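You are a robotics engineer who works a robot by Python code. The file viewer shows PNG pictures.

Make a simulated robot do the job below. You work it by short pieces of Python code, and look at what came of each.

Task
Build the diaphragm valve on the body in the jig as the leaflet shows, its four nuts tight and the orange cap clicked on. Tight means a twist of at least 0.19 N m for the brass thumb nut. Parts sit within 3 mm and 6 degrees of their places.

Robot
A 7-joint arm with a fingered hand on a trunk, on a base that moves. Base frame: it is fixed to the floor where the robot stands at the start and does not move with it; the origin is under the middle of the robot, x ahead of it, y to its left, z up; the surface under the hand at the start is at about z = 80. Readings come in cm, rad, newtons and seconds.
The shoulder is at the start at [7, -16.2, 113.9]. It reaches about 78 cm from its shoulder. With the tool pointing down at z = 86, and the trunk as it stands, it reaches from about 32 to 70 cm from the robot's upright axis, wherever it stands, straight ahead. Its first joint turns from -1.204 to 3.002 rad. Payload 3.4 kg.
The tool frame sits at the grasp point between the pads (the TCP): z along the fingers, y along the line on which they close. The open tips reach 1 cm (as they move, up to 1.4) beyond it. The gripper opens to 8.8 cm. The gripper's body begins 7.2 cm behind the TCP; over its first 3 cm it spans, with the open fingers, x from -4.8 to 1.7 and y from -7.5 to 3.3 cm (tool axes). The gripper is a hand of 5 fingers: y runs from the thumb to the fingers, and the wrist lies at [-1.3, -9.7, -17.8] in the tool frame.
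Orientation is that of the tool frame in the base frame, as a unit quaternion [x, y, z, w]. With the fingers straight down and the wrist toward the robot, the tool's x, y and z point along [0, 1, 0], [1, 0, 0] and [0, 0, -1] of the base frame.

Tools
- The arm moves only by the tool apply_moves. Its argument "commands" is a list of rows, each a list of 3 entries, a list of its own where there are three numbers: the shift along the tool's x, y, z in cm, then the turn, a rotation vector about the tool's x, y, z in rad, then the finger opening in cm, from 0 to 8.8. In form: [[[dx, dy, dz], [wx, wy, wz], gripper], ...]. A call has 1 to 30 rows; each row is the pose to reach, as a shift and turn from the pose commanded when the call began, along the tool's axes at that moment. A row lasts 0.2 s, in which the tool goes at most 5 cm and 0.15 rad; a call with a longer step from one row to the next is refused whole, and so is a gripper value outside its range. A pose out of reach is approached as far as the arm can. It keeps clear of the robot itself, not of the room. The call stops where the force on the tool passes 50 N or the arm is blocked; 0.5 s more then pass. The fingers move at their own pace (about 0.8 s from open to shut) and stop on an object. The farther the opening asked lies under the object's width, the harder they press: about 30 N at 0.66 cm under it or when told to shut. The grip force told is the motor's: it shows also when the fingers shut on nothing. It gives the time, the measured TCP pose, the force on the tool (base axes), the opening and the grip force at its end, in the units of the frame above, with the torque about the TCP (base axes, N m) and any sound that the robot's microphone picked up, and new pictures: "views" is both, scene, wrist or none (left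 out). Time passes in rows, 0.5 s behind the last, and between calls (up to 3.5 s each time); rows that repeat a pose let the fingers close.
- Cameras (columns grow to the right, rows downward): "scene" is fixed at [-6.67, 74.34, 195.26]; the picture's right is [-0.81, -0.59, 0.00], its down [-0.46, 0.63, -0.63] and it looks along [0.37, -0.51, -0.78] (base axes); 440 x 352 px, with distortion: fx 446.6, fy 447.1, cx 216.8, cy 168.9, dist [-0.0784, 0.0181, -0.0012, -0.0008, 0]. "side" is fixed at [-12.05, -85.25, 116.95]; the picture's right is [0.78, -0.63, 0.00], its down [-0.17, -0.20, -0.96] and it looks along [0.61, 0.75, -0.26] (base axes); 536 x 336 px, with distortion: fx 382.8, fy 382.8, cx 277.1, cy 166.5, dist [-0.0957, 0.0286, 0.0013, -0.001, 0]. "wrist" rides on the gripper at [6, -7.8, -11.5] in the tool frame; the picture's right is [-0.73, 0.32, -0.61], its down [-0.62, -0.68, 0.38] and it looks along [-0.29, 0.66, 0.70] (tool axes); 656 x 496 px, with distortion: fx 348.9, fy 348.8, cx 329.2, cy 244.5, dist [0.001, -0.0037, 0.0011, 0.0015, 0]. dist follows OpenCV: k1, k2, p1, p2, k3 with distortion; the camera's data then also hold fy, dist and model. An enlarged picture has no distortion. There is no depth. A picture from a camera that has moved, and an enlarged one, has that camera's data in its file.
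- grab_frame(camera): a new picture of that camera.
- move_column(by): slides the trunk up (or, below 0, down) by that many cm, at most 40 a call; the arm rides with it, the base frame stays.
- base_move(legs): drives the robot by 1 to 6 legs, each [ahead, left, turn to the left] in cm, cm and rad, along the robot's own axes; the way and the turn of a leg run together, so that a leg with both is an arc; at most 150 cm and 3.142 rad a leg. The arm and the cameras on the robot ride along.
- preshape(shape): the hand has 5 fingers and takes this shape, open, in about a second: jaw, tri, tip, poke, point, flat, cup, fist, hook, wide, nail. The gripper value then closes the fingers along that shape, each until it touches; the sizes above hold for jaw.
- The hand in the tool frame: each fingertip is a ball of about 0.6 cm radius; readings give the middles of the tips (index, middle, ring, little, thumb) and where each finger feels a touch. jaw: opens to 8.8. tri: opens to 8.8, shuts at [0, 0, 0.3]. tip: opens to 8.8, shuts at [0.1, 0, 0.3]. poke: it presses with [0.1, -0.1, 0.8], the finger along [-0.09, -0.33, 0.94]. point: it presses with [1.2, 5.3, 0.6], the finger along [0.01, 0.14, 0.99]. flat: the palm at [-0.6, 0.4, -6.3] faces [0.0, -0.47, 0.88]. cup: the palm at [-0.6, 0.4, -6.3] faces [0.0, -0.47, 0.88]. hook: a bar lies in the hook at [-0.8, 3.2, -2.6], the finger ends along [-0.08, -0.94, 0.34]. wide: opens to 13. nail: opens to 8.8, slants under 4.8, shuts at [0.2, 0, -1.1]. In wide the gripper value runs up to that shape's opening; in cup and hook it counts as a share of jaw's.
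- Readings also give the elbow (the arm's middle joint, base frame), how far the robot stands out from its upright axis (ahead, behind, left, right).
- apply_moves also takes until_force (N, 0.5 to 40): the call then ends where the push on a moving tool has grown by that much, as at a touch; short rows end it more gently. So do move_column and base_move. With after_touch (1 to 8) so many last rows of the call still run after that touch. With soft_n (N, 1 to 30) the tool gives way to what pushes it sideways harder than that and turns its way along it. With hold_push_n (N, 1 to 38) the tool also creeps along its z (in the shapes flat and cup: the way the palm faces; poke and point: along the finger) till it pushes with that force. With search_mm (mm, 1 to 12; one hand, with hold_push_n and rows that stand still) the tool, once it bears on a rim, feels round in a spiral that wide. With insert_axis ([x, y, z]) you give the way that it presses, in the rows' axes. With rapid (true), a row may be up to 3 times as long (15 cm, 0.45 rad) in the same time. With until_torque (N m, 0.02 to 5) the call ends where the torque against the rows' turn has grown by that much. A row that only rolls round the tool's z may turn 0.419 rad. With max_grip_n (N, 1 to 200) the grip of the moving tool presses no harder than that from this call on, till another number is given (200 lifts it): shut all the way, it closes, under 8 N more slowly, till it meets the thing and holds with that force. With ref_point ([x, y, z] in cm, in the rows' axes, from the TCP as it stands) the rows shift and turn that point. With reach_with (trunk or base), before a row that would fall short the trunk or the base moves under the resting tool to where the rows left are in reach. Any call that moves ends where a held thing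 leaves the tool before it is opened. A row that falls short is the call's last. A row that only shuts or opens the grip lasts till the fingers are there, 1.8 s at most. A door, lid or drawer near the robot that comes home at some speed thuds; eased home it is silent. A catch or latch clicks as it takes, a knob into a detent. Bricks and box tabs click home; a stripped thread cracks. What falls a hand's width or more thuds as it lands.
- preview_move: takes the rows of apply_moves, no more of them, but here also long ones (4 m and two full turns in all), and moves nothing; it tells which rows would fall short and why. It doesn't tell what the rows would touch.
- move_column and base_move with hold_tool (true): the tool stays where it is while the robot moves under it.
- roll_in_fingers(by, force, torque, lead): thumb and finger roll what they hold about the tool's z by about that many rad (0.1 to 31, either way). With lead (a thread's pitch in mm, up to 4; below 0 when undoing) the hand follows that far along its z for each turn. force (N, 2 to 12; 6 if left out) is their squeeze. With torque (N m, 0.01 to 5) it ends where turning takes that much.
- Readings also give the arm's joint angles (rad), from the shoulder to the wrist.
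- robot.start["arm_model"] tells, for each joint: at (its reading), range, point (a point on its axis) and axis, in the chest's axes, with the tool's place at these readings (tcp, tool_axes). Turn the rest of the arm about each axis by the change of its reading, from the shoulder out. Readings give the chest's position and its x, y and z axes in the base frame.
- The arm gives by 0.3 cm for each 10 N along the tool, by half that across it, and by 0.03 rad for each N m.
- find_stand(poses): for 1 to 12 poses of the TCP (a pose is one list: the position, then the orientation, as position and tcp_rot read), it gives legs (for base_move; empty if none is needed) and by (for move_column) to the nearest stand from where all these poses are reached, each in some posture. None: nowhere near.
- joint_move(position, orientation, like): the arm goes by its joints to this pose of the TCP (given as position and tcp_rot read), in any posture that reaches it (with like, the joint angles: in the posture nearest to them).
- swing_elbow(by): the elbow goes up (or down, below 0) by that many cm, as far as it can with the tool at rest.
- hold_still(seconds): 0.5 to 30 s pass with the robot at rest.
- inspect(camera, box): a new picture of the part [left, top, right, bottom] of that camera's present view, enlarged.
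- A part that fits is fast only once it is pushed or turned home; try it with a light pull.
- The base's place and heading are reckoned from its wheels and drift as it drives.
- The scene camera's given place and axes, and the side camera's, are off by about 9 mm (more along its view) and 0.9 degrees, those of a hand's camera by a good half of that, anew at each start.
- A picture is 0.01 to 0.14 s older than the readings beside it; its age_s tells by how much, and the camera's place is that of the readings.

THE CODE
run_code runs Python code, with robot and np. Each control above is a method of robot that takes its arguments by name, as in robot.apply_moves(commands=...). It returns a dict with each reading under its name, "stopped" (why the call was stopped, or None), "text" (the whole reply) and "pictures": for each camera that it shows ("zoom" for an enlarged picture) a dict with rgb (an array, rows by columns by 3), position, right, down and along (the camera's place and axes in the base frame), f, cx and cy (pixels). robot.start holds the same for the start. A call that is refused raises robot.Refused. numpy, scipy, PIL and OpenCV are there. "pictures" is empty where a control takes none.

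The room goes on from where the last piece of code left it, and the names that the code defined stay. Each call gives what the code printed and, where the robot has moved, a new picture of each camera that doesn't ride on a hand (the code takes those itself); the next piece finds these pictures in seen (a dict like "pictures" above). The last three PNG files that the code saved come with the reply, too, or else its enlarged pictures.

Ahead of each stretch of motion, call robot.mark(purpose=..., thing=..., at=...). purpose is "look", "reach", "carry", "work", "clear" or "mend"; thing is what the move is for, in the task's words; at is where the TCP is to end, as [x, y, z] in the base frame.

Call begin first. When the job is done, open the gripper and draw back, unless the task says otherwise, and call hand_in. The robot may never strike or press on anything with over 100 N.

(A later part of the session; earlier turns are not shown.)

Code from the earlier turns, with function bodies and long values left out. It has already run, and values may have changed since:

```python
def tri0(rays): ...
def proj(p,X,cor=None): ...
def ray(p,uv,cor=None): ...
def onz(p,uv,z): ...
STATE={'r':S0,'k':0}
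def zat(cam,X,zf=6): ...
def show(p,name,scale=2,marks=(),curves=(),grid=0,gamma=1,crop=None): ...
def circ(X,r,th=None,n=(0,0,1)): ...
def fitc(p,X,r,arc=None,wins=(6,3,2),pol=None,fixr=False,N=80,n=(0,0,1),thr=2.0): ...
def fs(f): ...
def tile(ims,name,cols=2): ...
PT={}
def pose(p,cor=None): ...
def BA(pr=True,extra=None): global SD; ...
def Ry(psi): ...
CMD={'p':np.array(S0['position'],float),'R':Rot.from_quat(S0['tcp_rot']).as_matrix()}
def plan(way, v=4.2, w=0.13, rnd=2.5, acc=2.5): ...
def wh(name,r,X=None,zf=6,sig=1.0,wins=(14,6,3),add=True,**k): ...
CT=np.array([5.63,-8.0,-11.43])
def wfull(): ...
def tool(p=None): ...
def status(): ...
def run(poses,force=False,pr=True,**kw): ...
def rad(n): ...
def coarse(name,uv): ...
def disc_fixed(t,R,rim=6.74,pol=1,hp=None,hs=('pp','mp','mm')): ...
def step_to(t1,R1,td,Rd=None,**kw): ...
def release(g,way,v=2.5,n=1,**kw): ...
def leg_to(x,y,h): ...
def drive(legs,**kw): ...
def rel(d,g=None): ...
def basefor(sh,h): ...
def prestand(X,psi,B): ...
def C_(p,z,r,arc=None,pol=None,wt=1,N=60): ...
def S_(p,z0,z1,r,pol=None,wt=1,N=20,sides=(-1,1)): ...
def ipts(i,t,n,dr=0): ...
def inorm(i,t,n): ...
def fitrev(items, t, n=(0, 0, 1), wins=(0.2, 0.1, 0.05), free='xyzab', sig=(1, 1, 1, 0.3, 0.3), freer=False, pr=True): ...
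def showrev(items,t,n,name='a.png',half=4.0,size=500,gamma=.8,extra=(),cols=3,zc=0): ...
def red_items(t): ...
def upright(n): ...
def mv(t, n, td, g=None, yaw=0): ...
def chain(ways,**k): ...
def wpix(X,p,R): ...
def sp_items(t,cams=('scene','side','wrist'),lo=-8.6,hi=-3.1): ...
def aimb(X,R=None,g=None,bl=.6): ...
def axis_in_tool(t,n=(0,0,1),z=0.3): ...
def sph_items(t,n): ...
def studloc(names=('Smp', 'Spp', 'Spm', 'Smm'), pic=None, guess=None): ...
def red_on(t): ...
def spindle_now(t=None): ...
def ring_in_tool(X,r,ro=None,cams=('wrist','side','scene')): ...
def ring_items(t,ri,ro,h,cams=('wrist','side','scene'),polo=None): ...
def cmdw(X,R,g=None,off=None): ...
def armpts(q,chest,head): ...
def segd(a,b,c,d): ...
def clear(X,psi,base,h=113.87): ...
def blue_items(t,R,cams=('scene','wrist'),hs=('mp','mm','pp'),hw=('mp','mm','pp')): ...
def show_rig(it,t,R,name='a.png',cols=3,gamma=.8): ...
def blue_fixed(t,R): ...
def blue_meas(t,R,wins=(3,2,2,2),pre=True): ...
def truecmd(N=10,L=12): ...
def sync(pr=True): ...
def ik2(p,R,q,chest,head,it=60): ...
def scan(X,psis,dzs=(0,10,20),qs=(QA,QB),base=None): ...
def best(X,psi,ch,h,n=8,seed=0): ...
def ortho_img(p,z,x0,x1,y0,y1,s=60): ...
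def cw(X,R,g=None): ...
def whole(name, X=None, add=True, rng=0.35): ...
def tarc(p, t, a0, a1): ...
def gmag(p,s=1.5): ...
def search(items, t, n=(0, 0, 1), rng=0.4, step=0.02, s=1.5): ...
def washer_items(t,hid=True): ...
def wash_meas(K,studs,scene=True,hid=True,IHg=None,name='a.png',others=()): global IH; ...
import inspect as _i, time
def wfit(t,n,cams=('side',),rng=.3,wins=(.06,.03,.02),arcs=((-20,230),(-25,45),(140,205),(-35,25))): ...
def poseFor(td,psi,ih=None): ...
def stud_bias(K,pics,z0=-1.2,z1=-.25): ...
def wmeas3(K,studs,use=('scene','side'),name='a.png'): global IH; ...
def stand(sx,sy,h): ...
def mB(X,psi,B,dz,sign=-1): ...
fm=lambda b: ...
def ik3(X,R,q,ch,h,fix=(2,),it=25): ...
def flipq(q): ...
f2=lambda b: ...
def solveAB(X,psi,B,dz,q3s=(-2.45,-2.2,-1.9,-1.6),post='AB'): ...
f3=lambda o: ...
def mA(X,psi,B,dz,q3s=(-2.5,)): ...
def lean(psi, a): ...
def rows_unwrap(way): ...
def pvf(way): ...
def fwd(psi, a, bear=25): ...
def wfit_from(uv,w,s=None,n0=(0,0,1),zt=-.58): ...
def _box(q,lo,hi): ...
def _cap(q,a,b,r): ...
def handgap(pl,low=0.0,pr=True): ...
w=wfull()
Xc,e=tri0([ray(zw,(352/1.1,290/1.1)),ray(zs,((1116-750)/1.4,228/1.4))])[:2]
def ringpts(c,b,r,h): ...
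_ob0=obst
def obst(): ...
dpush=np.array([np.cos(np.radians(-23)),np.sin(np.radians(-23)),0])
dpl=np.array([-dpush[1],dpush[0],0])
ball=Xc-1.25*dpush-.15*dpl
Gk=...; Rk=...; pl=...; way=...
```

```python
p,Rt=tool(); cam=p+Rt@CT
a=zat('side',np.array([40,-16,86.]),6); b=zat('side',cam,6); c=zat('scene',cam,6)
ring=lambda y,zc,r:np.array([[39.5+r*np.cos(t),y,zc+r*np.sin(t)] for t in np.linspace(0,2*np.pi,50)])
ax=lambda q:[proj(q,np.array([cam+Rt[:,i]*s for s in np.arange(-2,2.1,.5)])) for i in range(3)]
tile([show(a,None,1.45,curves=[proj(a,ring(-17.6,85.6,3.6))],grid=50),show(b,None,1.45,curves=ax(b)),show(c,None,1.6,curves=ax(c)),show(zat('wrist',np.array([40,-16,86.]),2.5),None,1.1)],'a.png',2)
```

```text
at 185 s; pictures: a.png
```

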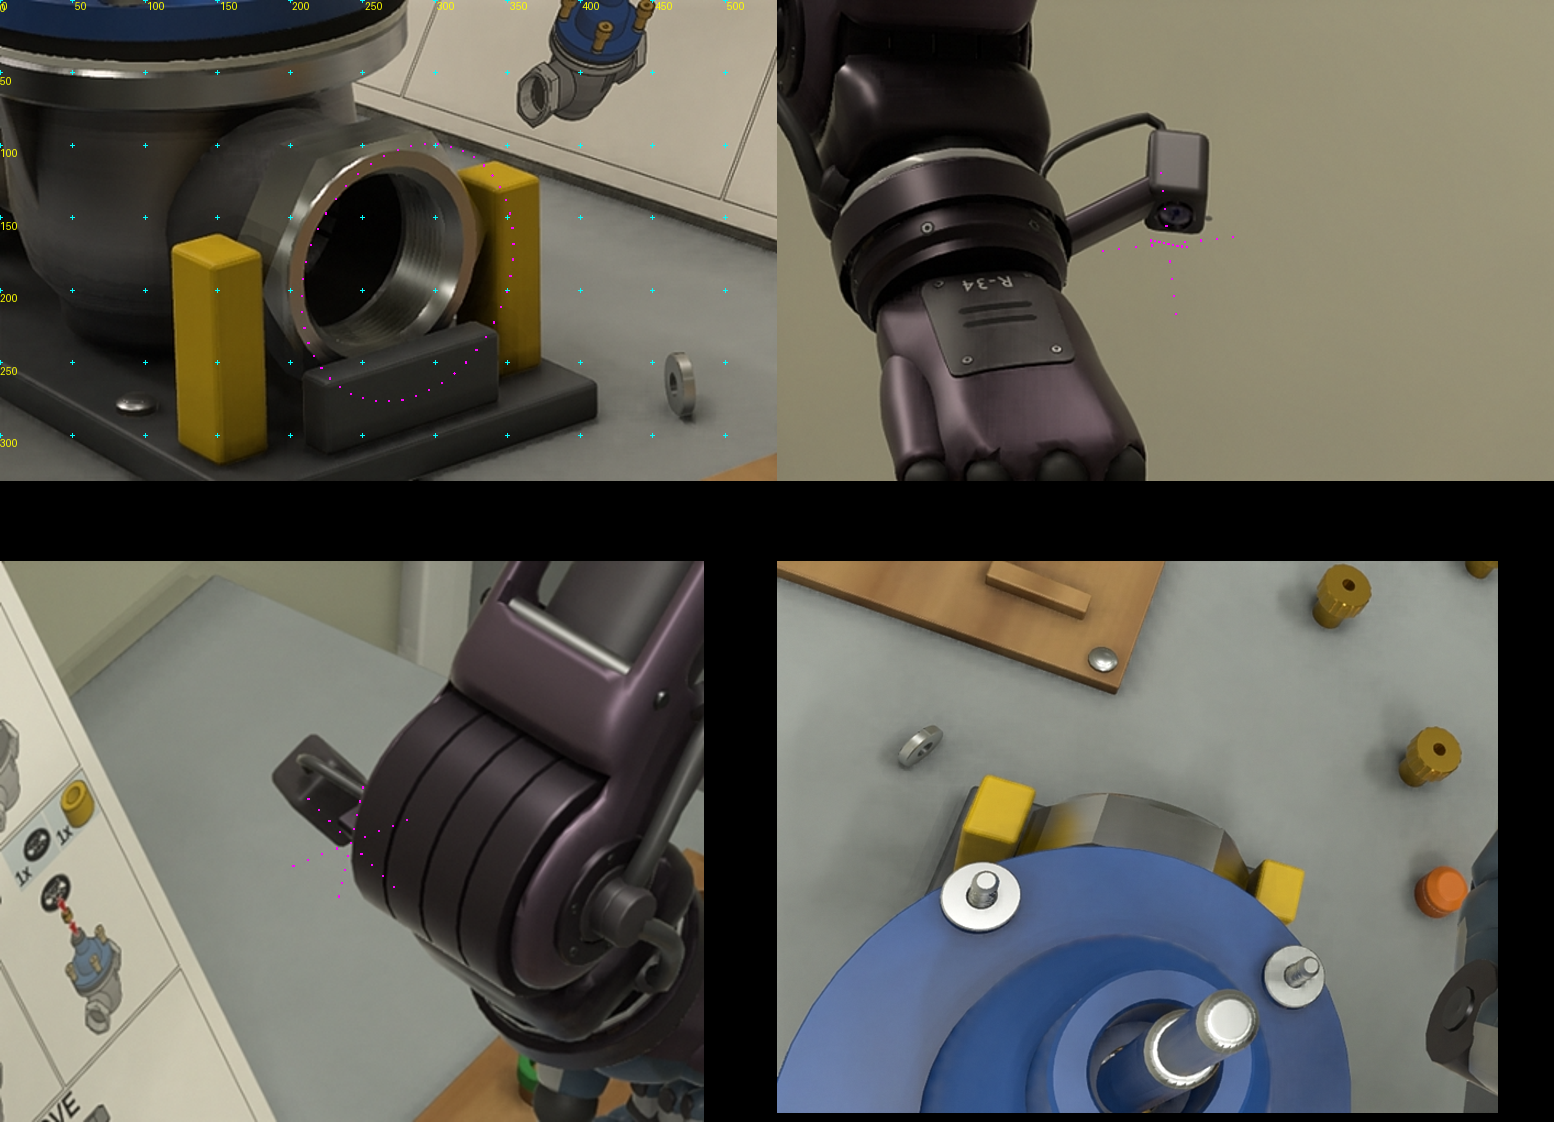

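```python
src=_i.getsource(handgap).replace("cam=_cap(q,[6,-7.8,-11.5],[2.5,-10,-15],2.0).min()","cam=min(_cap(q,[5.95,-8.8,-12.3],[6.35,-9.6,-13.2],1.3).min(),_cap(q,[6,-9,-12.6],[1,-8,-11.5],.8).min())"); exec(src)
exec(_i.getsource(obst).replace('-17.6,-15,2.2,4.8','-16.5,-14.5,1.8,3.7'))
Rk=Ry(35); Gk=np.r_[ball[:2],81.75]-Rk@np.array([.1,-2.1,-1.1])
way=[cw([43,-16,107],Ry(-55),2.8),cw([49.5,-19.5,101],Ry(2),2.8),cw(Gk+[.7,-.8,9],Rk,2.8),cw(Gk+[0,0,2.0],Rk,2.8)]
pl=plan(way,v=4.0,w=.14,rnd=3); assert handgap(pl+[cw(Gk,Rk,2.8),cw([49,-19.8,81],Ry(30),2.8),cw([49,-19.8,79.4],Ry(30),2.8)])>.9
robot.mark(purpose='mend',thing='dropped steel washer (tip it flat)',at=np.round(Gk,1).tolist())
run(pl); status()
w=wfull(); tile([show(w,None,1.1,marks=[proj(w,x) for x in [Xc,PT['Spm'],PT['Smm']]]),show(zat('side',Xc+[-2,0,5],3),None,1.4),show(zat('side',Xc,6),None,1.4),show(zat('scene',Xc+[-2,0,5],4),None,1.5)],'b.png',2)
```

```text
3.2ti 3.1ti 3.1ti 3.3ti 3.9ti 4.6ti 5.5ti 6.3ti 6.4th 6.7th 7.4th 8.3th 9.4th 9.9ca 9.9ca 8.7ti 7.4ti 6.7fi 4.8ti 2.6fi 1.6fi 1.4fi 1.4fi 3.2fi 2.4ca | min (np.float64(1.3752738235728663), 'fing', array([ 48.4, -17.7,  82.6]))
t 189.6 stop None pos [47.95, -18.27, 82.53] dcmd [-0.115  0.04  -0.12 ] drot(mrad) [-1.8  0.9  5.7] F [0.0, 0.0, 0.3] M [-0.01, 0.0, 0.01] g 2.78 0.1
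  q [1.213, 0.82, -2.122, 1.335, -2.381, 0.119, -2.334] tips [[0.17, 2.06, -1.08], [-0.71, -0.45, -3.87], [-2.07, -0.69, -4.58], [-3.07, -0.64, -5.19], [0.1, -1.97, -1.15]] {"joints allow a turn about the tool's z of": [2.618, -0.175]}
true [ 48.312 -17.656  82.437] true-cmd [-0.137  0.079 -0.213] rot [-2.5  4.   4.1] true-read [-0.022  0.041 -0.093]
at 190 s; pictures: scene, side, b.png
```

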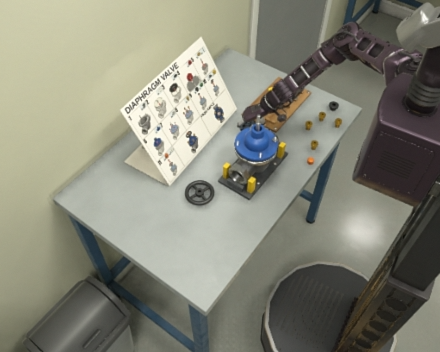

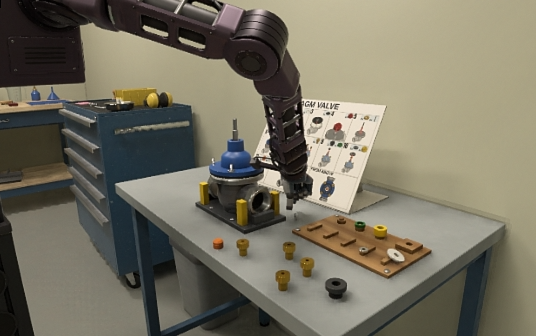

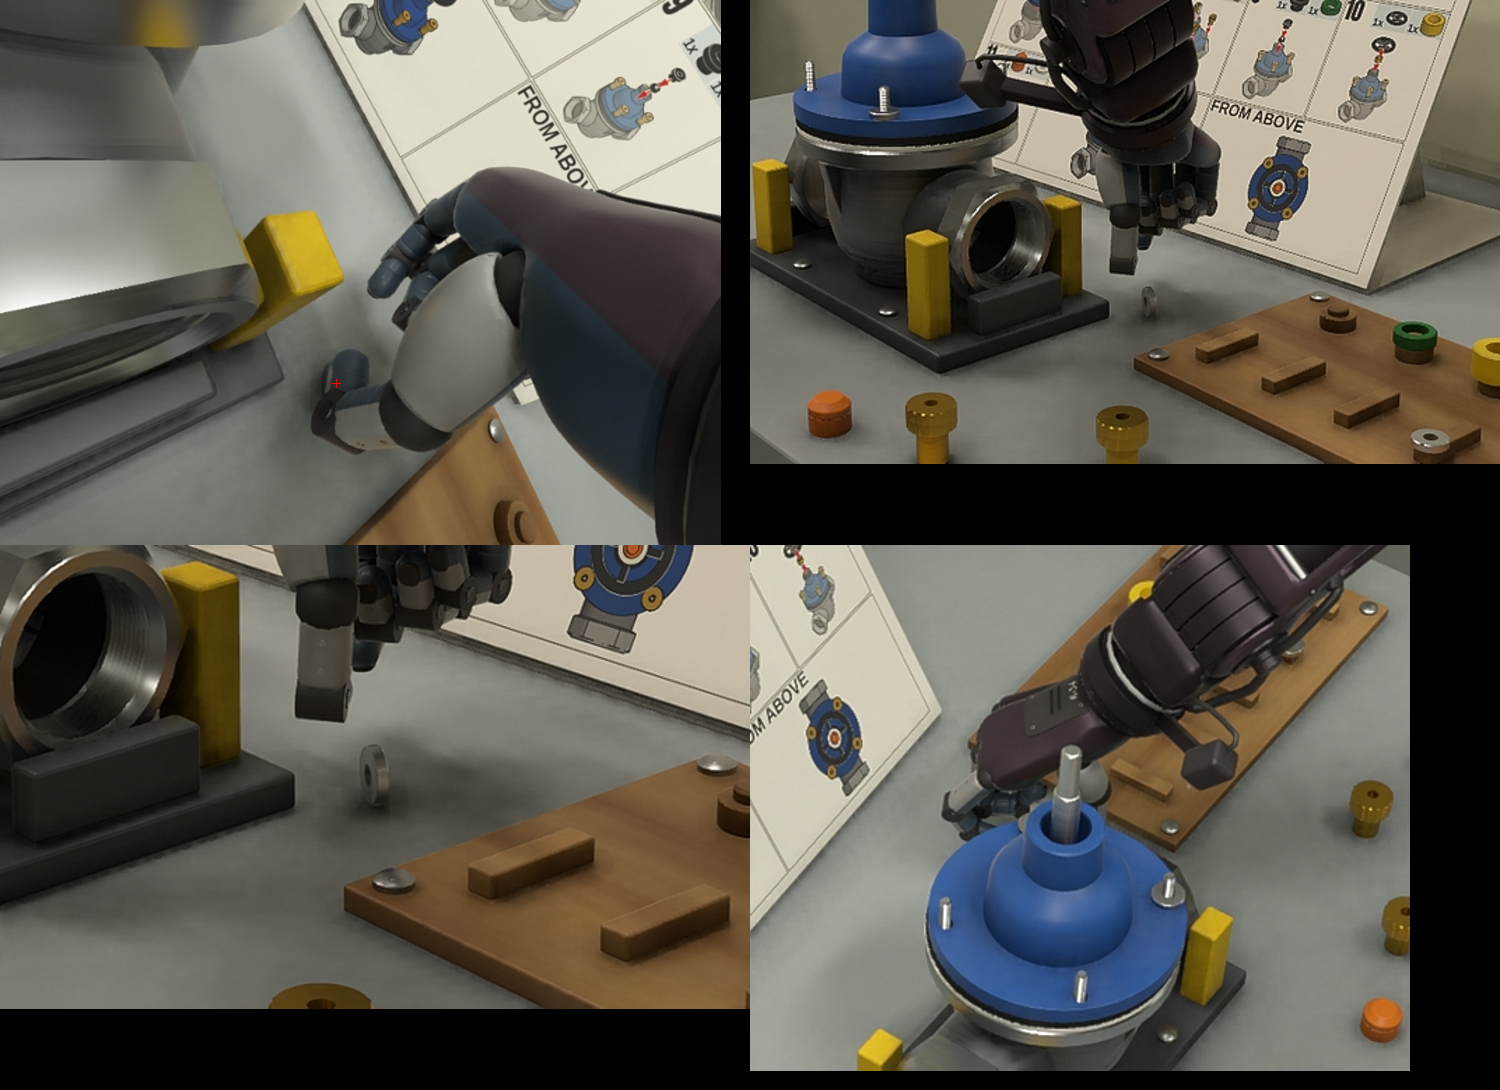

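```python
pl=chain([([cw(Gk+[0,0,.1],Rk,2.8)],dict(v=.8,acc=1.2)),([cw(Gk+[0,0,.05]+1.35*dpush,Rk,2.8)],dict(v=.3,acc=1))])
run(pl,until_force=4); status()
w=wfull(); tile([show(zat('wrist',Xc+dpush,3),None,1.1),show(zat('side',Xc,6),None,1.4)],'b.png',2)
```

```text
t 191.8 stop None pos [49.36, -19.0, 80.69] dcmd [ 0.058 -0.15  -0.01 ] drot(mrad) [0.  0.  1.3] F [-0.1, 0.1, -0.4] M [-0.01, -0.02, -0.03] g 2.78 0.0
  q [1.22, 0.723, -2.244, 1.166, -2.321, -0.01, -2.299] tips [[0.17, 2.06, -1.08], [-0.71, -0.45, -3.87], [-2.07, -0.69, -4.58], [-3.07, -0.64, -5.19], [0.1, -1.97, -1.15]] {"joints allow a turn about the tool's z of": [0.0, -0.873]}
true [ 49.787 -18.359  80.536] true-cmd [ 0.095 -0.096 -0.164] rot [-2.1 -1.1  0.8] true-read [ 0.035  0.053 -0.154]
at 192 s; pictures: scene, side, b.png
```

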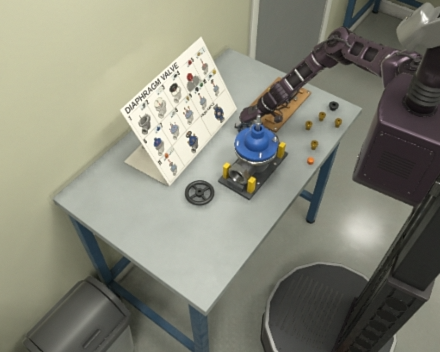

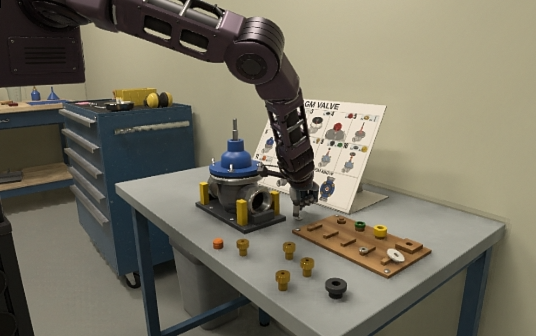

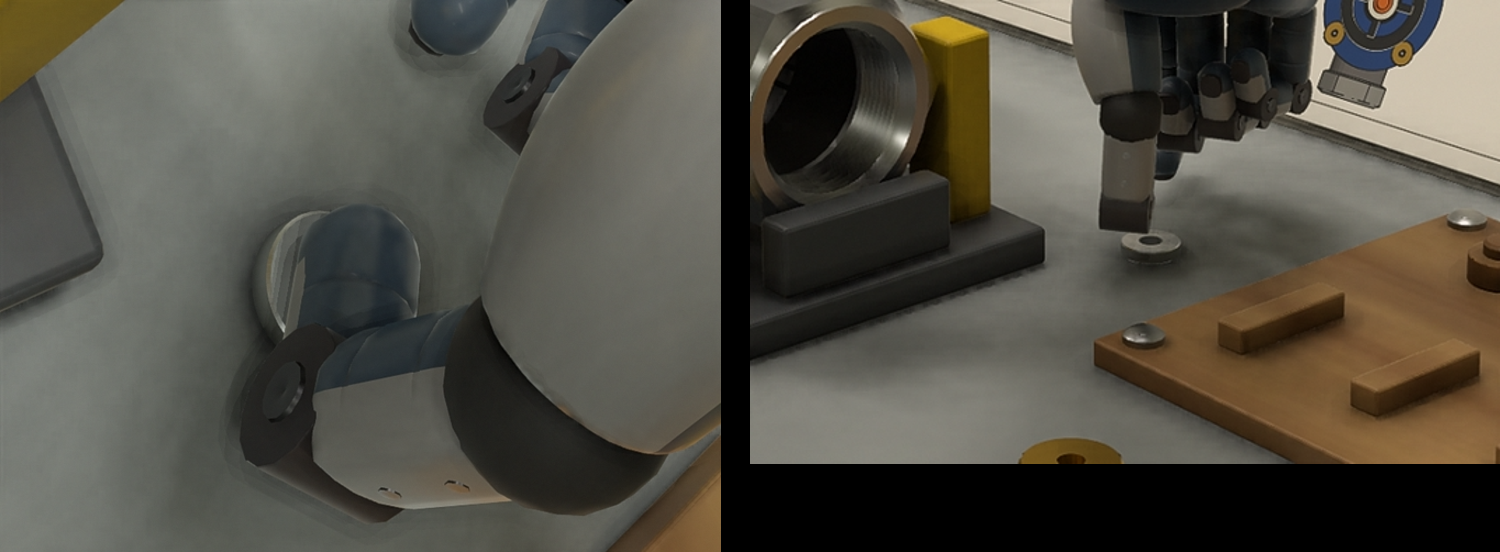

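```python
zs=zat('side',Xc,6); W=onz(zs,((1150.5-750)/1.4,240.5/1.4),80.18); f=fitc(zs,W,.357,wins=(2,2),fixr=True,N=30); W=f['X']; print(W,fs(f))
Rp=Ry(24); G=W-Rp[:,0]*.2+Rp[:,1]*.1; G[2]=80.9
robot.mark(purpose='mend',thing='dropped steel washer (pick it up)',at=np.round(G-[0,0,1.4],1).tolist())
pl=plan([cw(G,Rp,2.8)],v=.8,w=.06,acc=1.5); handgap(pl+[cw(G-[0,0,1.5],Rp,2.8)]); run(pl)
PT['wd']=W.copy(); p,Rt=status(); f=whole('wd',add=False); print('washer in tool',Rt.T@(f['X']-p))
w=zat('wrist',W,4); tile([show(w,None,1.1,marks=[proj(w,W)],curves=[f and proj(w,circ(f['X'],.357,np.linspace(0,6.28,30)))]),show(zat('side',W,6),None,1.45)],'a.png',2)
```

```text
[ 48.713 -19.442  80.18 ] X=[ 48.713 -19.442  80.18 ] r=0.357 rms=0.26 n=28
2.6th 2.6th 2.7th 2.7ca 1.7ca | min (np.float64(1.685081911870958), 'cam', array([ 48.9, -19.6,  79.4]))
t 193.2 stop None pos [48.41, -20.21, 81.05] dcmd [-0.071 -0.048  0.15 ] drot(mrad) [-5.   3.3  3.2] F [-0.4, 0.8, 0.2] M [0.04, 0.02, 0.0] g 2.78 0.0
  q [1.016, 0.85, -1.834, 1.292, -2.498, 0.264, -2.244] tips [[0.17, 2.06, -1.08], [-0.71, -0.45, -3.87], [-2.07, -0.69, -4.58], [-3.07, -0.64, -5.19], [0.1, -1.97, -1.15]] {"joints allow a turn about the tool's z of": [2.269, -0.349]}
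true [ 48.911 -19.591  80.848] true-cmd [ 0.025 -0.007 -0.052] rot [-4.6  0.8  1.7] true-read [ 0.096  0.042 -0.202]
wd X=[ 48.724 -19.533  80.18 ] r=0.356 rms=0.51 n=77 d [ 0.012 -0.091  0.   ]
washer in tool [ 0.131 -0.145  0.668]
at 193 s; pictures: scene, side, a.png
```

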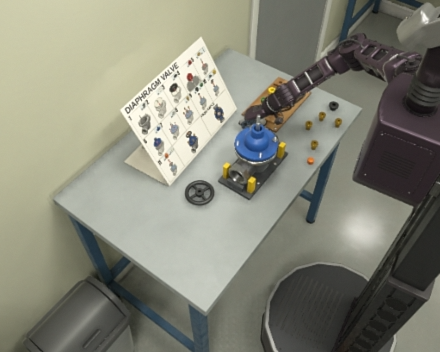

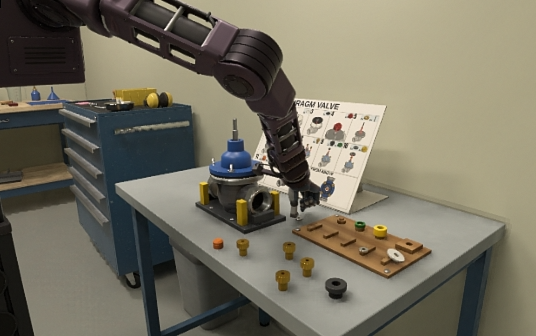

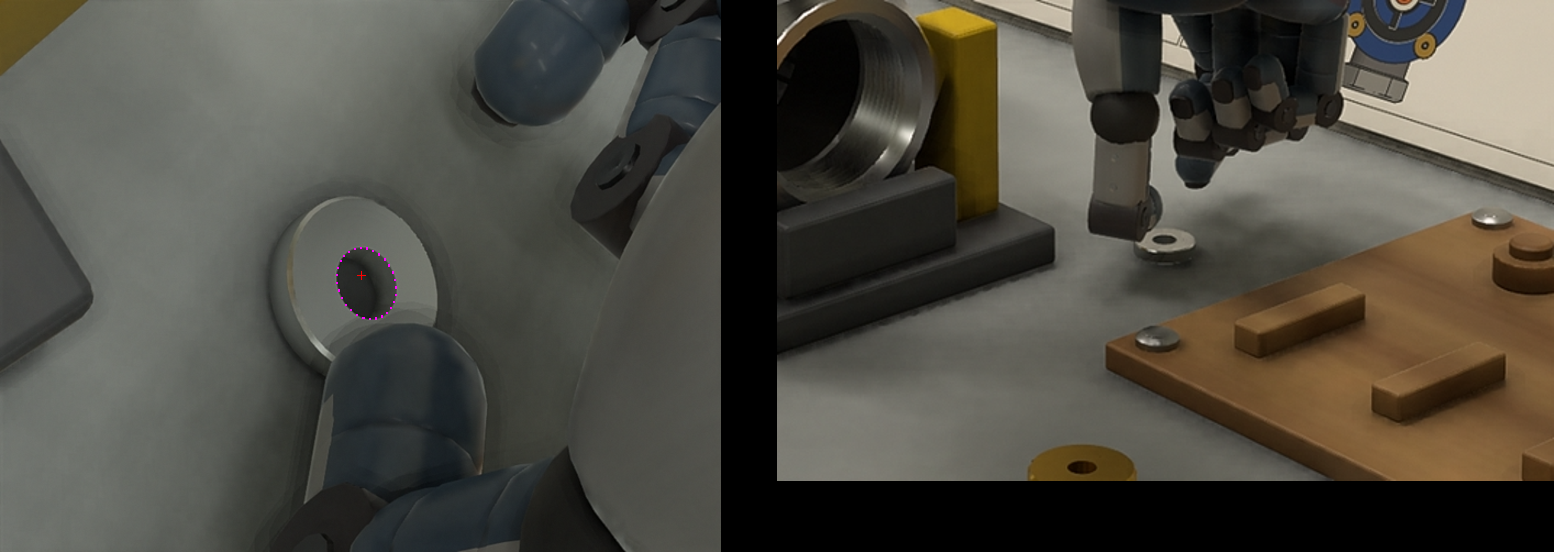

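```python
c=rel([-.07,0,1.75]); r=run(plan([c],v=.3,acc=1),until_force=3)
c=(CMD['p'].copy(),CMD['R'],2.8); r=run([c]*3,hold_push_n=3)
c=(CMD['p'].copy(),CMD['R'],0.); r=run([c]*3,hold_push_n=3,max_grip_n=5)
sync(); p0=CMD['p'].copy()
r=run([(p0+[0,0,z],CMD['R'],0.) for z in (.5,1.2,2.0,2.6)])
p,Rt=status(); t=p+Rt@np.array([.25,-.18,-.58]); w=zat('wrist',t,6); s=zat('side',t,6); tile([show(w,None,1.2,grid=50),show(s,None,1.4)],'a.png',2)
```

```text
t 195.0 stop stopped in row 6: the force on the tool changed by as much as was asked; the commanded pose now lies on the row's line, as far along as the tool got pos [48.65, -20.05, 79.49] dcmd [ 0.149  0.159 -0.147] drot(mrad) [ 0.6 -2.8  0.4] F [1.3, -0.9, 1.8] M [-0.02, 0.0, 0.0] g 2.79 0.1
  q [0.983, 0.817, -1.829, 1.223, -2.503, 0.22, -2.246] tips [[0.28, 1.99, -1.09], [-0.71, -0.45, -3.87], [-2.07, -0.69, -4.58], [-3.07, -0.64, -5.19], [0.1, -1.97, -1.15]] {'touch': [[0.61, 1.65, -0.49], None, None, None, None], "joints allow a turn about the tool's z of": [2.269, -0.873], 'stopped in row 6': "the force on the tool changed by as much as was asked; the commanded pose now lies on the row's line, as far along as the tool got"}
t 196.0 stop None pos [48.6, -20.04, 79.51] dcmd [-0.1   0.13 -0.15] drot(mrad) [0. 0. 0.] F [-1.1, -0.4, 3.9] M [0.03, -0.06, -0.01] g 2.8 0.1
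  q [0.983, 0.817, -1.827, 1.223, -2.505, 0.22, -2.244] tips [[0.09, 2.02, -1.02], [-0.71, -0.45, -3.87], [-2.07, -0.69, -4.58], [-3.07, -0.64, -5.19], [0.1, -1.97, -1.15]] {'mean force': [-0.14, -0.39, 2.91], 'touch': [[0.34, 1.69, -0.42], None, None, None, None], "joints allow a turn about the tool's z of": [2.269, -0.873]}
t 198.1 stop None pos [48.56, -20.14, 79.58] dcmd [-0.1   0.13 -0.15] drot(mrad) [0. 0. 0.] F [0.2, 0.3, 3.8] M [-0.04, -0.02, 0.03] g 1.26 4.9
  q [0.983, 0.815, -1.831, 1.222, -2.501, 0.22, -2.246] tips [[0.3, 0.91, -1.06], [-0.61, -0.32, -4.64], [-2.09, -0.51, -5.33], [-3.12, -0.44, -5.69], [0.21, -1.55, -1.15]] {'mean force': [0.03, -0.68, 3.11], 'touch': [[0.09, 0.66, -0.78], None, None, None, [0.15, -1.0, -0.83]], "joints allow a turn about the tool's z of": [2.269, -0.873]}
sync [-0.087  0.1   -0.365] [-0.8 -0.9  0.2] 0.018 16
t 199.2 stop None pos [48.58, -20.37, 81.84] dcmd [ 0.007 -0.2   -0.125] drot(mrad) [ 0.8  0.9 -0.2] F [0.2, -0.9, 0.1] M [0.02, 0.02, 0.03] g 1.12 5.3
  q [1.04, 0.869, -1.847, 1.323, -2.48, 0.272, -2.255] tips [[0.2, 0.98, -1.04], [-0.68, -0.2, -4.86], [-2.05, -0.48, -5.41], [-3.08, -0.56, -5.81], [0.23, -1.43, -1.07]] {'touch': [[0.0, 0.6, -0.57], None, None, None, [-0.11, -0.91, -0.49]], "joints allow a turn about the tool's z of": [2.443, -0.349]}
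true [ 48.953 -19.72   81.859] true-cmd [-0.025 -0.13  -0.106] rot [-1.7 -1.1  0.7] true-read [-0.034  0.071  0.019]
at 199 s; pictures: scene, side, a.png
```

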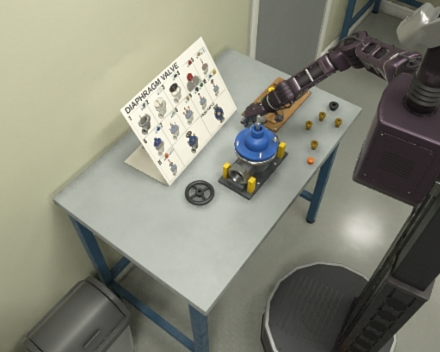

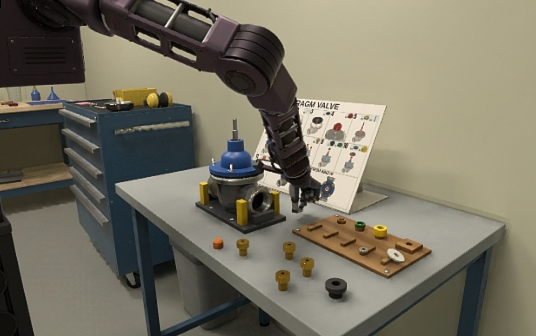

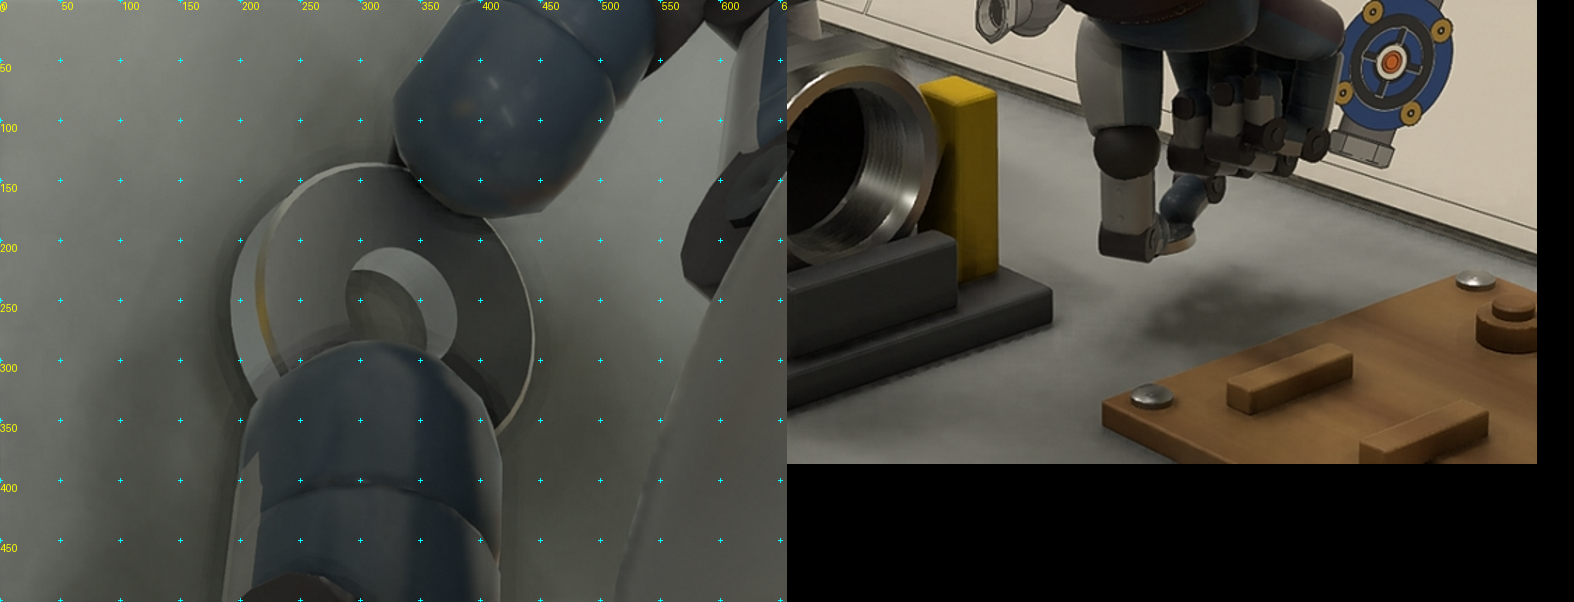

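```python
IH=wfit_from((334,255),w,None,n0=Rt@np.array([.17,0,-.98])); print(IH)
X,R=poseFor(PT['Smp']+[0,0,1.5],-127); print(X)
way=[cw([49.3,-20,90],Ry(22)),cw([46,-19,102],Ry(-20)),cw([38.5,-11,107],fwd(-80,7)),cw([34.0,-2.4,105],poseFor(X,-122)[1]),cw(X+[-.4,.3,3],R),cw(X,R)]
pl=plan(way,v=3.2,w=.125,rnd=3); print(len(pl),pvf(pl)); handgap(pl)
```

```text
rev [ 48.703 -19.615  82.448] tilt deg [-4.76  7.95] wrc55/60:0.08 wrc61/69:0.09 wrc24/24:0.24 
(array([ 0.195, -0.184, -0.59 ]), array([ 0.158, -0.019, -0.987]))
[35.135 -2.293 95.315]
28 ok
2.9th 3.1fi 4.2ti 5.5ti 6.3th 6.7ti 6.7ca 7.4ca 8.6ca 8.1th 6.7th 5.5th 4.4th 3.7th 3.5th 3.6ti 3.2ti 3.0ti 2.6ti 2.3ti 2.3ti 2.9ti 3.9ti 4.7fi 4.5fi 3.2fi 1.9ti 1.2ti | min (np.float64(1.1747141325372565), 'tips', array([35.1, -2.3, 95.3]))
at 199 s; pictures: scene, side, a.png
```

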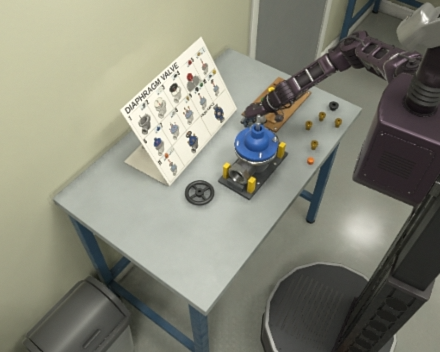

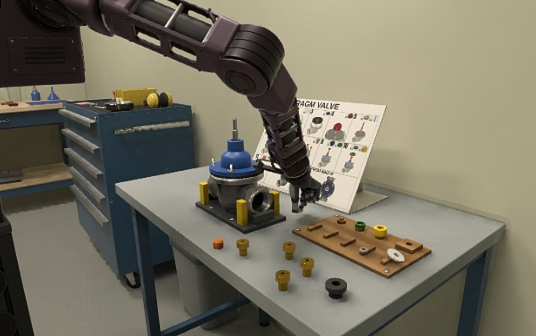

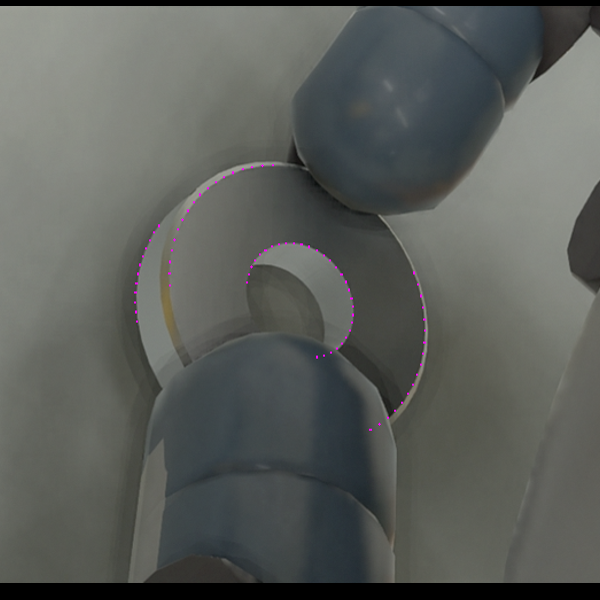

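```python
IH=(IH[0],np.array([.19,-.02,-.9816]))
X,R=poseFor(PT['Smp']+[0,0,1.4],-127)
way=[cw([49.3,-20,90],Ry(22)),cw([46,-19,102],Ry(-20)),cw([38.5,-11,107],fwd(-80,7)),cw([34.0,-2.4,105],poseFor(X,-122)[1]),cw(X+[-.4,.3,3],R),cw(X,R)]
pl=plan(way,v=3.2,w=.125,rnd=3)
robot.mark(purpose='carry',thing='third steel washer',at=np.round(X,1).tolist())
run(pl)
w=wfull(); t=PT['Smp']+[0,0,1.4]; tile([show(w,None,1.1,marks=[proj(w,PT[n]) for n in ['Smm','Smp','Spm','Spp','neck']]),show(zat('side',t,6),None,1.4),show(zat('scene',t,6),None,1.5)],'b.png',2)
```

```text
t 203.4 stop stopped in row 19: the held thing left the tool; the commanded pose is now the measured one pos [38.9, -12.36, 106.41] dcmd [-0.1   0.13 -0.15] drot(mrad) [0. 0. 0.] F [0.4, -0.7, -0.5] M [0.01, 0.0, 0.0] g 0.01 0.0
  q [2.105, 0.393, -2.452, 2.14, -1.674, 1.374, -0.112] tips [[0.3, 0.34, -1.0], [-0.72, -0.43, -3.94], [-2.09, -0.66, -4.68], [-3.14, -0.69, -5.2], [0.2, -0.68, -1.12]] {"joints allow a turn about the tool's z of": [3.491, -2.094], 'heard': 'thud, thud', 'stopped in row 19': 'the held thing left the tool; the commanded pose is now the measured one'}
at 204 s; pictures: scene, side, b.png
```

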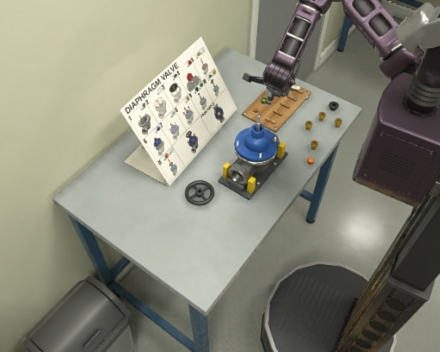

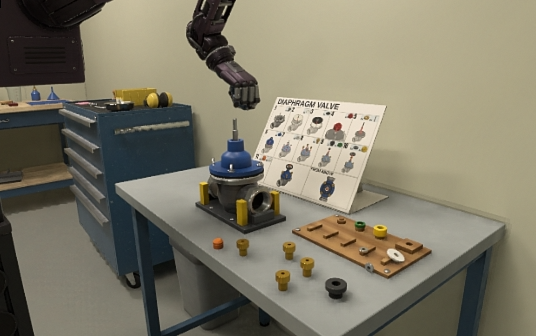

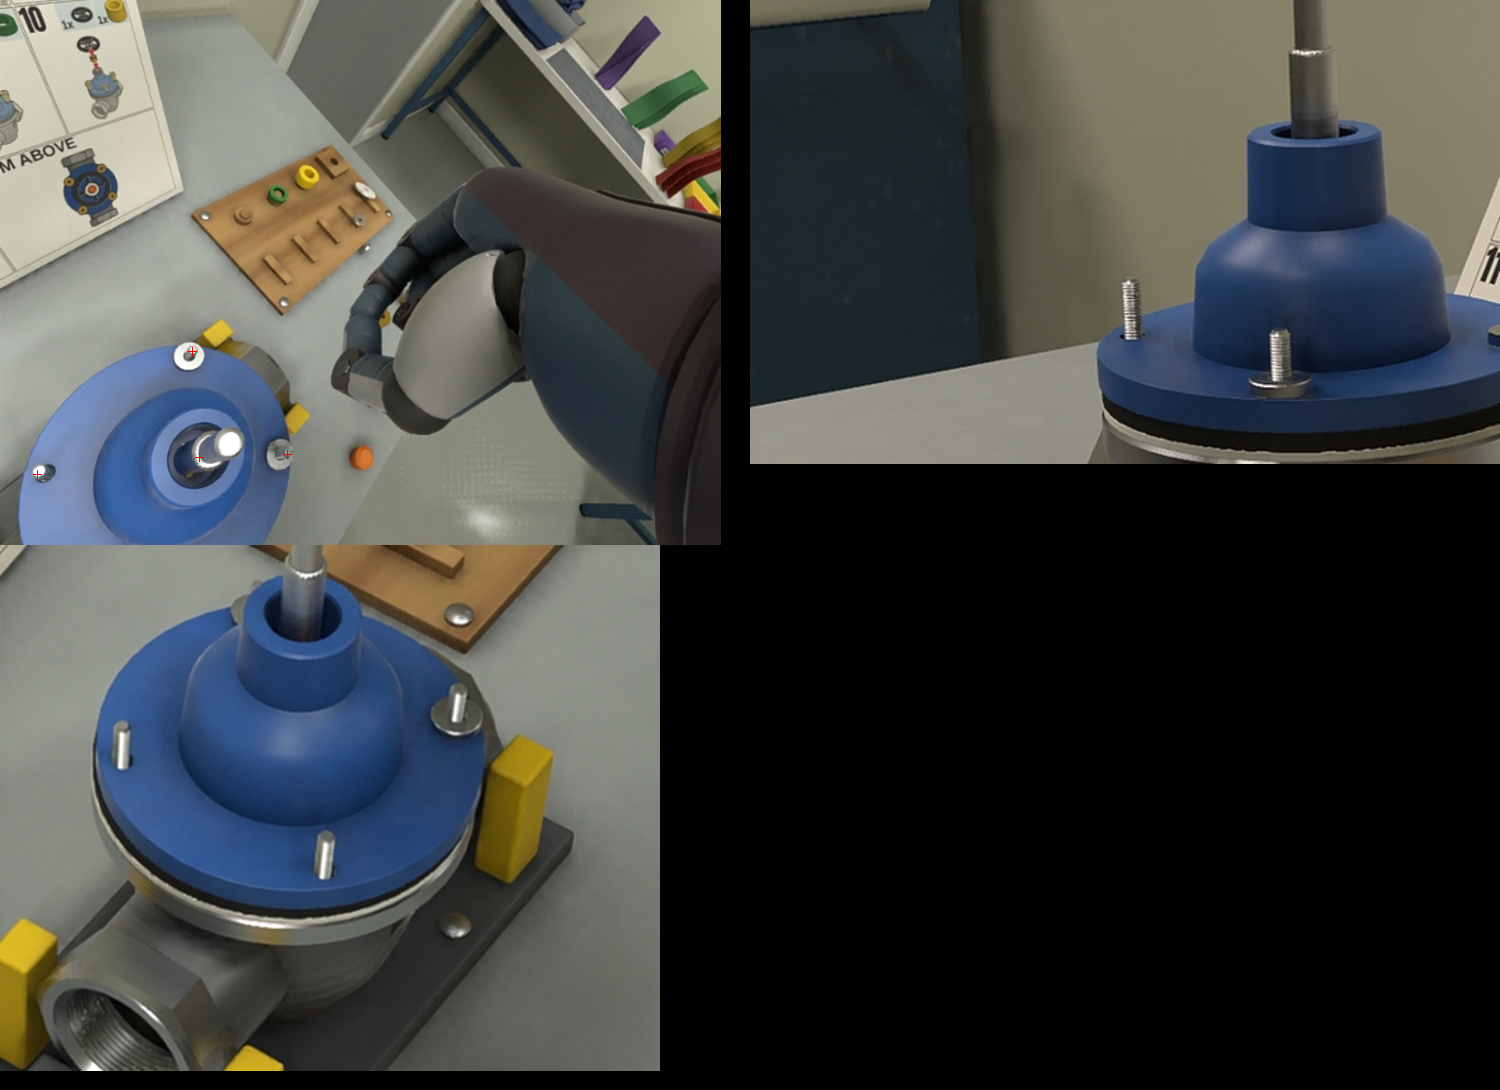

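```python
sync(); studloc(('Spp','Spm','Smm'))
w=wfull(); Xw=onz(w,(365/1.1,248/1.1),80.6); print(Xw)
zw=zat('wrist',Xw,6); zs=zat('side',Xw,6); zc=zat('scene',Xw,6)
mk=lambda q:[proj(q,PT[n]) for n in ['w4','green','yellow','nutB','nutC','nutD','gland']]
tile([show(zw,None,1.1,marks=mk(zw)),show(zs,None,1.4,marks=mk(zs)),show(zc,None,1.5,marks=mk(zc))],'a.png',2)
```

```text
sync [-0.135  0.249  0.272] [-2.9 -1.  -1.2] 0.011 16
shift 0.05 -0.05 20.3
Spp X=[43.724 -2.279 94.433] r=0.200 rms=0.21 n=80 [ 0.045 -0.067  0.   ] 
Spm X=[ 43.735 -10.622  94.433] r=0.200 rms=0.13 n=80 [ 0.053 -0.05   0.   ] 
Smm X=[ 35.394 -10.636  94.432] r=0.200 rms=0.24 n=78 [ 0.073 -0.062  0.   ] 
station [ 0.     0.    -0.001 -0.04   0.048  0.043]
[ 41.536 -40.677  80.6  ]
at 204 s; pictures: scene, side, a.png
```

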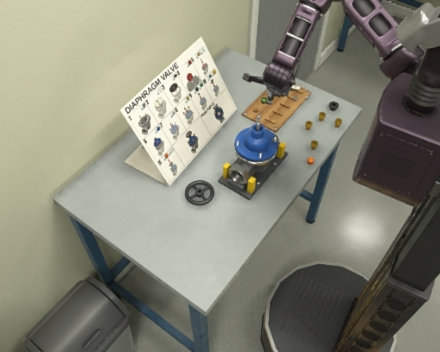

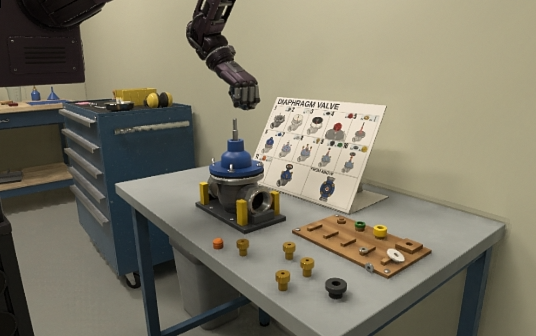

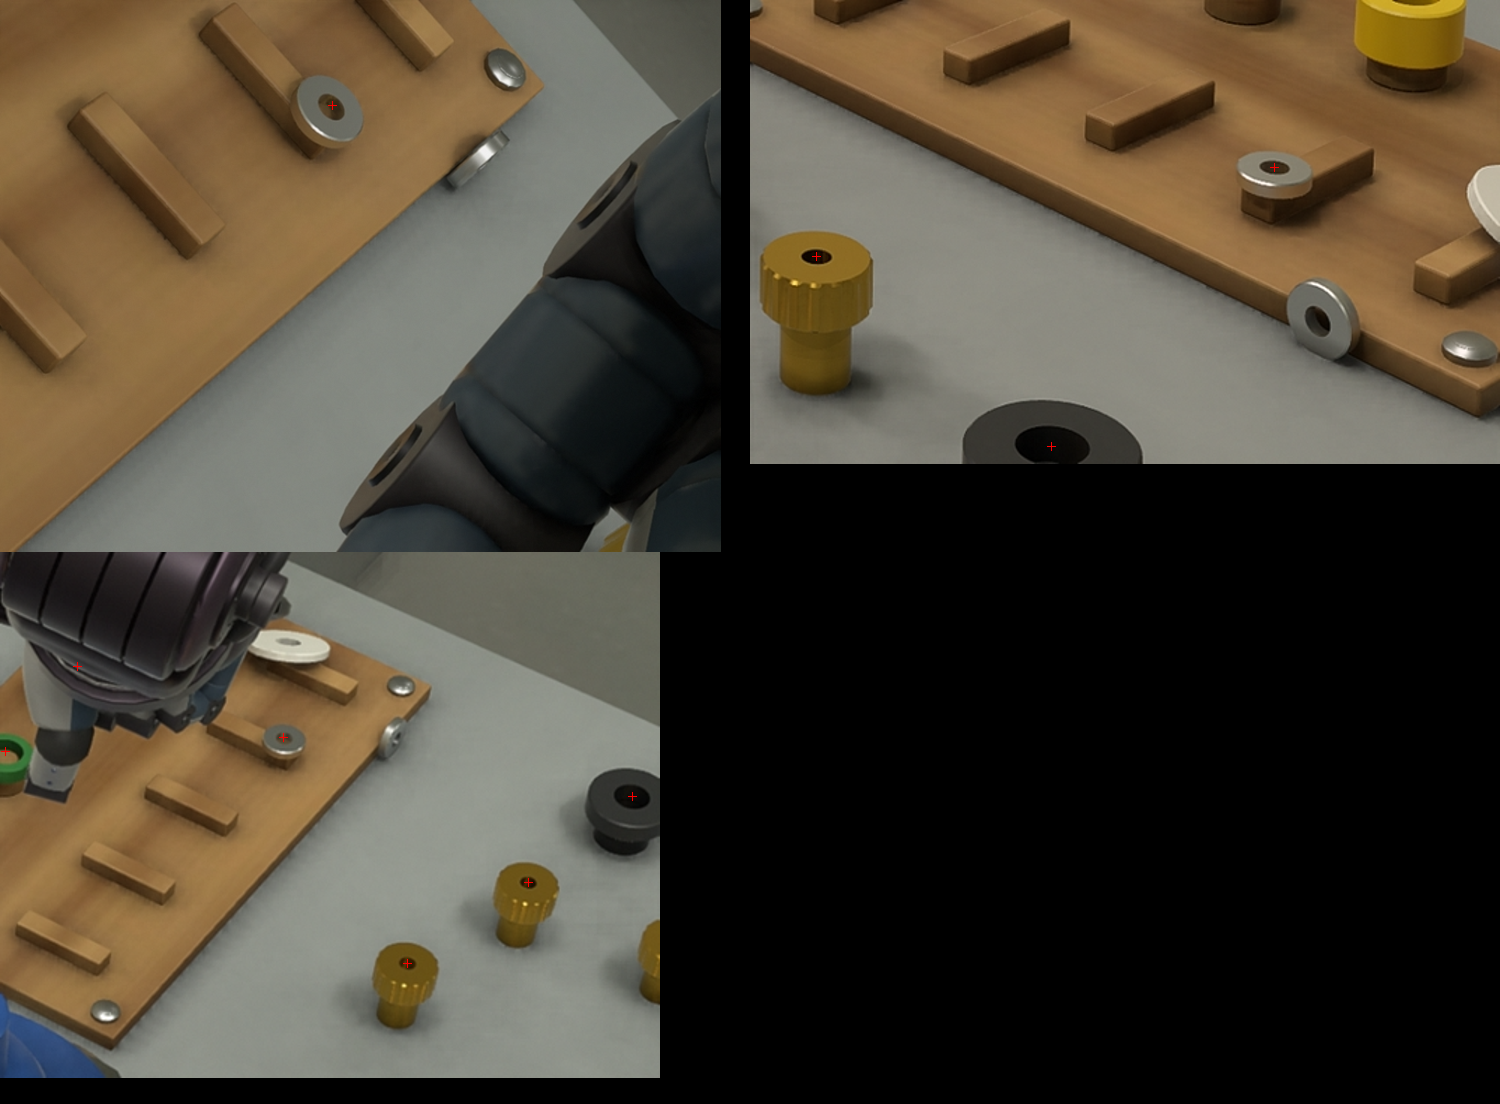

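```python
Xc,e=tri0([ray(zw,(476/1.1,160/1.1)),ray(zs,((1323-750)/1.4,318/1.4)),ray(zc,(392/1.5,(738-552)/1.5))])[:2]; print(Xc,e)
Xc=Xc.copy()
zw=zat('wrist',Xc,6); zs=zat('side',Xc,6); zc=zat('scene',Xc,6)
ims=[]
for q in (zw,zs,zc):
    u,v=proj(q,Xc); h=3.3*q['f']/np.linalg.norm(Xc-pose(q)[0])
    ims.append(show(q,None,250/h,curves=[proj(q,ringpts(Xc,0,r,hh)) for r in (.88,.357) for hh in (-.2,.2)],crop=(u-h,v-h,u+h,v+h)).resize((500,500)))
tile(ims,'a.png',3)
print(onz(zs,proj(zs,[43.3,-48.9,81]),81), STATE['r']['time'])
```

```text
[ 41.774 -46.414  80.623] [np.float64(0.047624807201023356), np.float64(0.036147868944776805), np.float64(0.0459833364521106)]
[ 43.3 -48.9  81. ] 203.4
at 204 s; pictures: a.png
```

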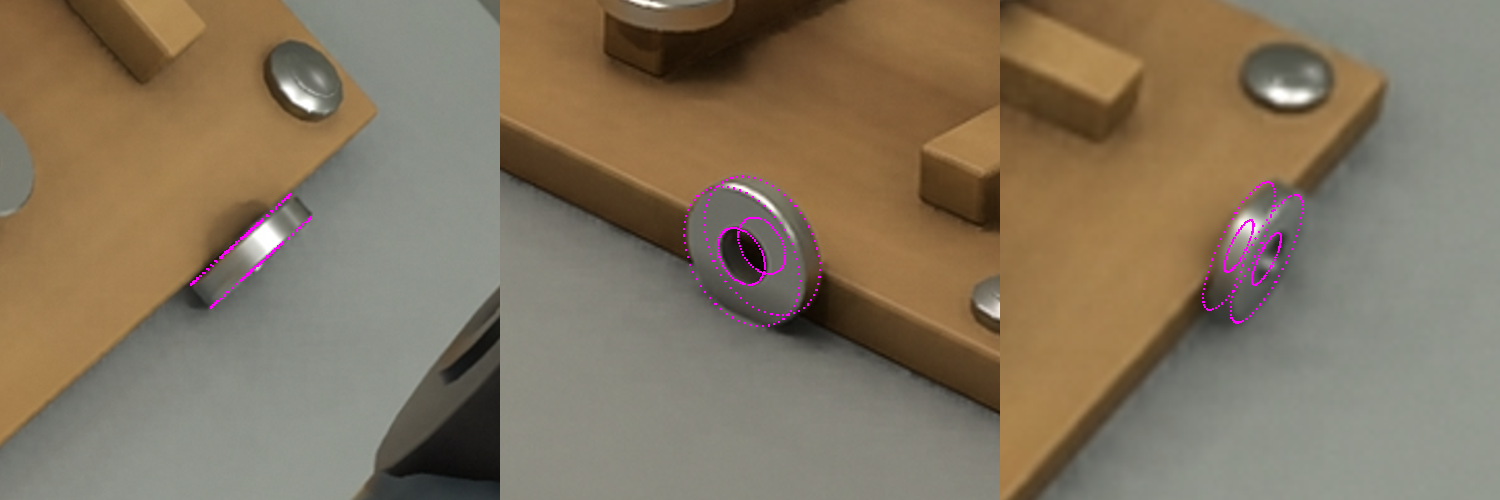

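```python
Rk=Ry(-97); Gk=np.array([43.07,-46.41,0])-Rk@np.array([.23,-.2,0]); Gk[2]=80.8
robot.mark(purpose='mend',thing='dropped steel washer (tip it flat)',at=[40.9,-46.6,80.8])
way=[cw([39.5,-20,106],fwd(-74,4),0.),cw([42,-40,94],Ry(-90),0.),cw(Gk+[0,0,6],Rk,0.),cw(Gk+[0,0,1.8],Rk,0.)]
pl=plan(way,v=4.2,rnd=4); handgap(pl); print(pvf(pl+[cw(Gk,Rk,0.),cw([40.5,-46.5,79.4],Ry(-92),2.8)])); run(pl)
whole('w4'); wh('yellow',rad('yellow'),pol=None,wins=(12,6,3,2)); BA(False); status()
w=wfull(); tile([show(w,None,1.1,marks=[proj(w,x) for x in [Xc,PT['w4'],PT['yellow']]]),show(zat('side',Xc,6),None,1.4),show(zat('scene',Xc,6),None,1.5)],'b.png',2)
```

```text
4.4ti 6.0th 8.8th 11.6bo 13.7bo 14.8th 16.2th 17.9th 20.0th 20.9bo 21.1wr 19.9wr 19.1wr | min (np.float64(3.8521884962014608), 'tips', array([ 39.2, -12.6, 106.8]))
ok
t 205.8 stop None pos [39.56, -23.3, 103.78] dcmd [-2.583 23.802 21.18 ] drot(mrad) [ 18.2 -59.7 359.1] F [1.4, 0.9, -1.2] M [0.02, 0.0, 0.02] g 0.01 5.3
  q [2.079, 0.735, -2.573, 2.124, -1.894, 1.4, -0.332] tips [[0.4, 0.18, -1.09], [-0.64, -0.28, -4.79], [-2.11, -0.5, -5.43], [-3.09, -0.39, -5.8], [0.18, -0.57, -1.24]] {'out of reach, approached as far as the arm can': 'row 4 (row 4: joint 3, 6 at its end (1 is at the shoulder); short by 1.1 cm and 0.017 rad)', "joints allow a turn about the tool's z of": [0.349, -1.92]}
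w4 X=[ 44.983 -42.548  81.836] r=0.356 rms=0.11 n=80 d [ 0.061 -0.062  0.   ]
yellow X=[ 53.813 -40.009  82.979] r=0.758 rms=0.09 n=80 d [ 0.078 -0.069  0.   ]
true [ 39.885 -22.864 103.772] true-cmd [-2.926 23.713 21.172] rot [ 19.5 -57.3 358.1] true-read [-0.095 -0.061 -0.008]
at 206 s; pictures: scene, side, b.png
```

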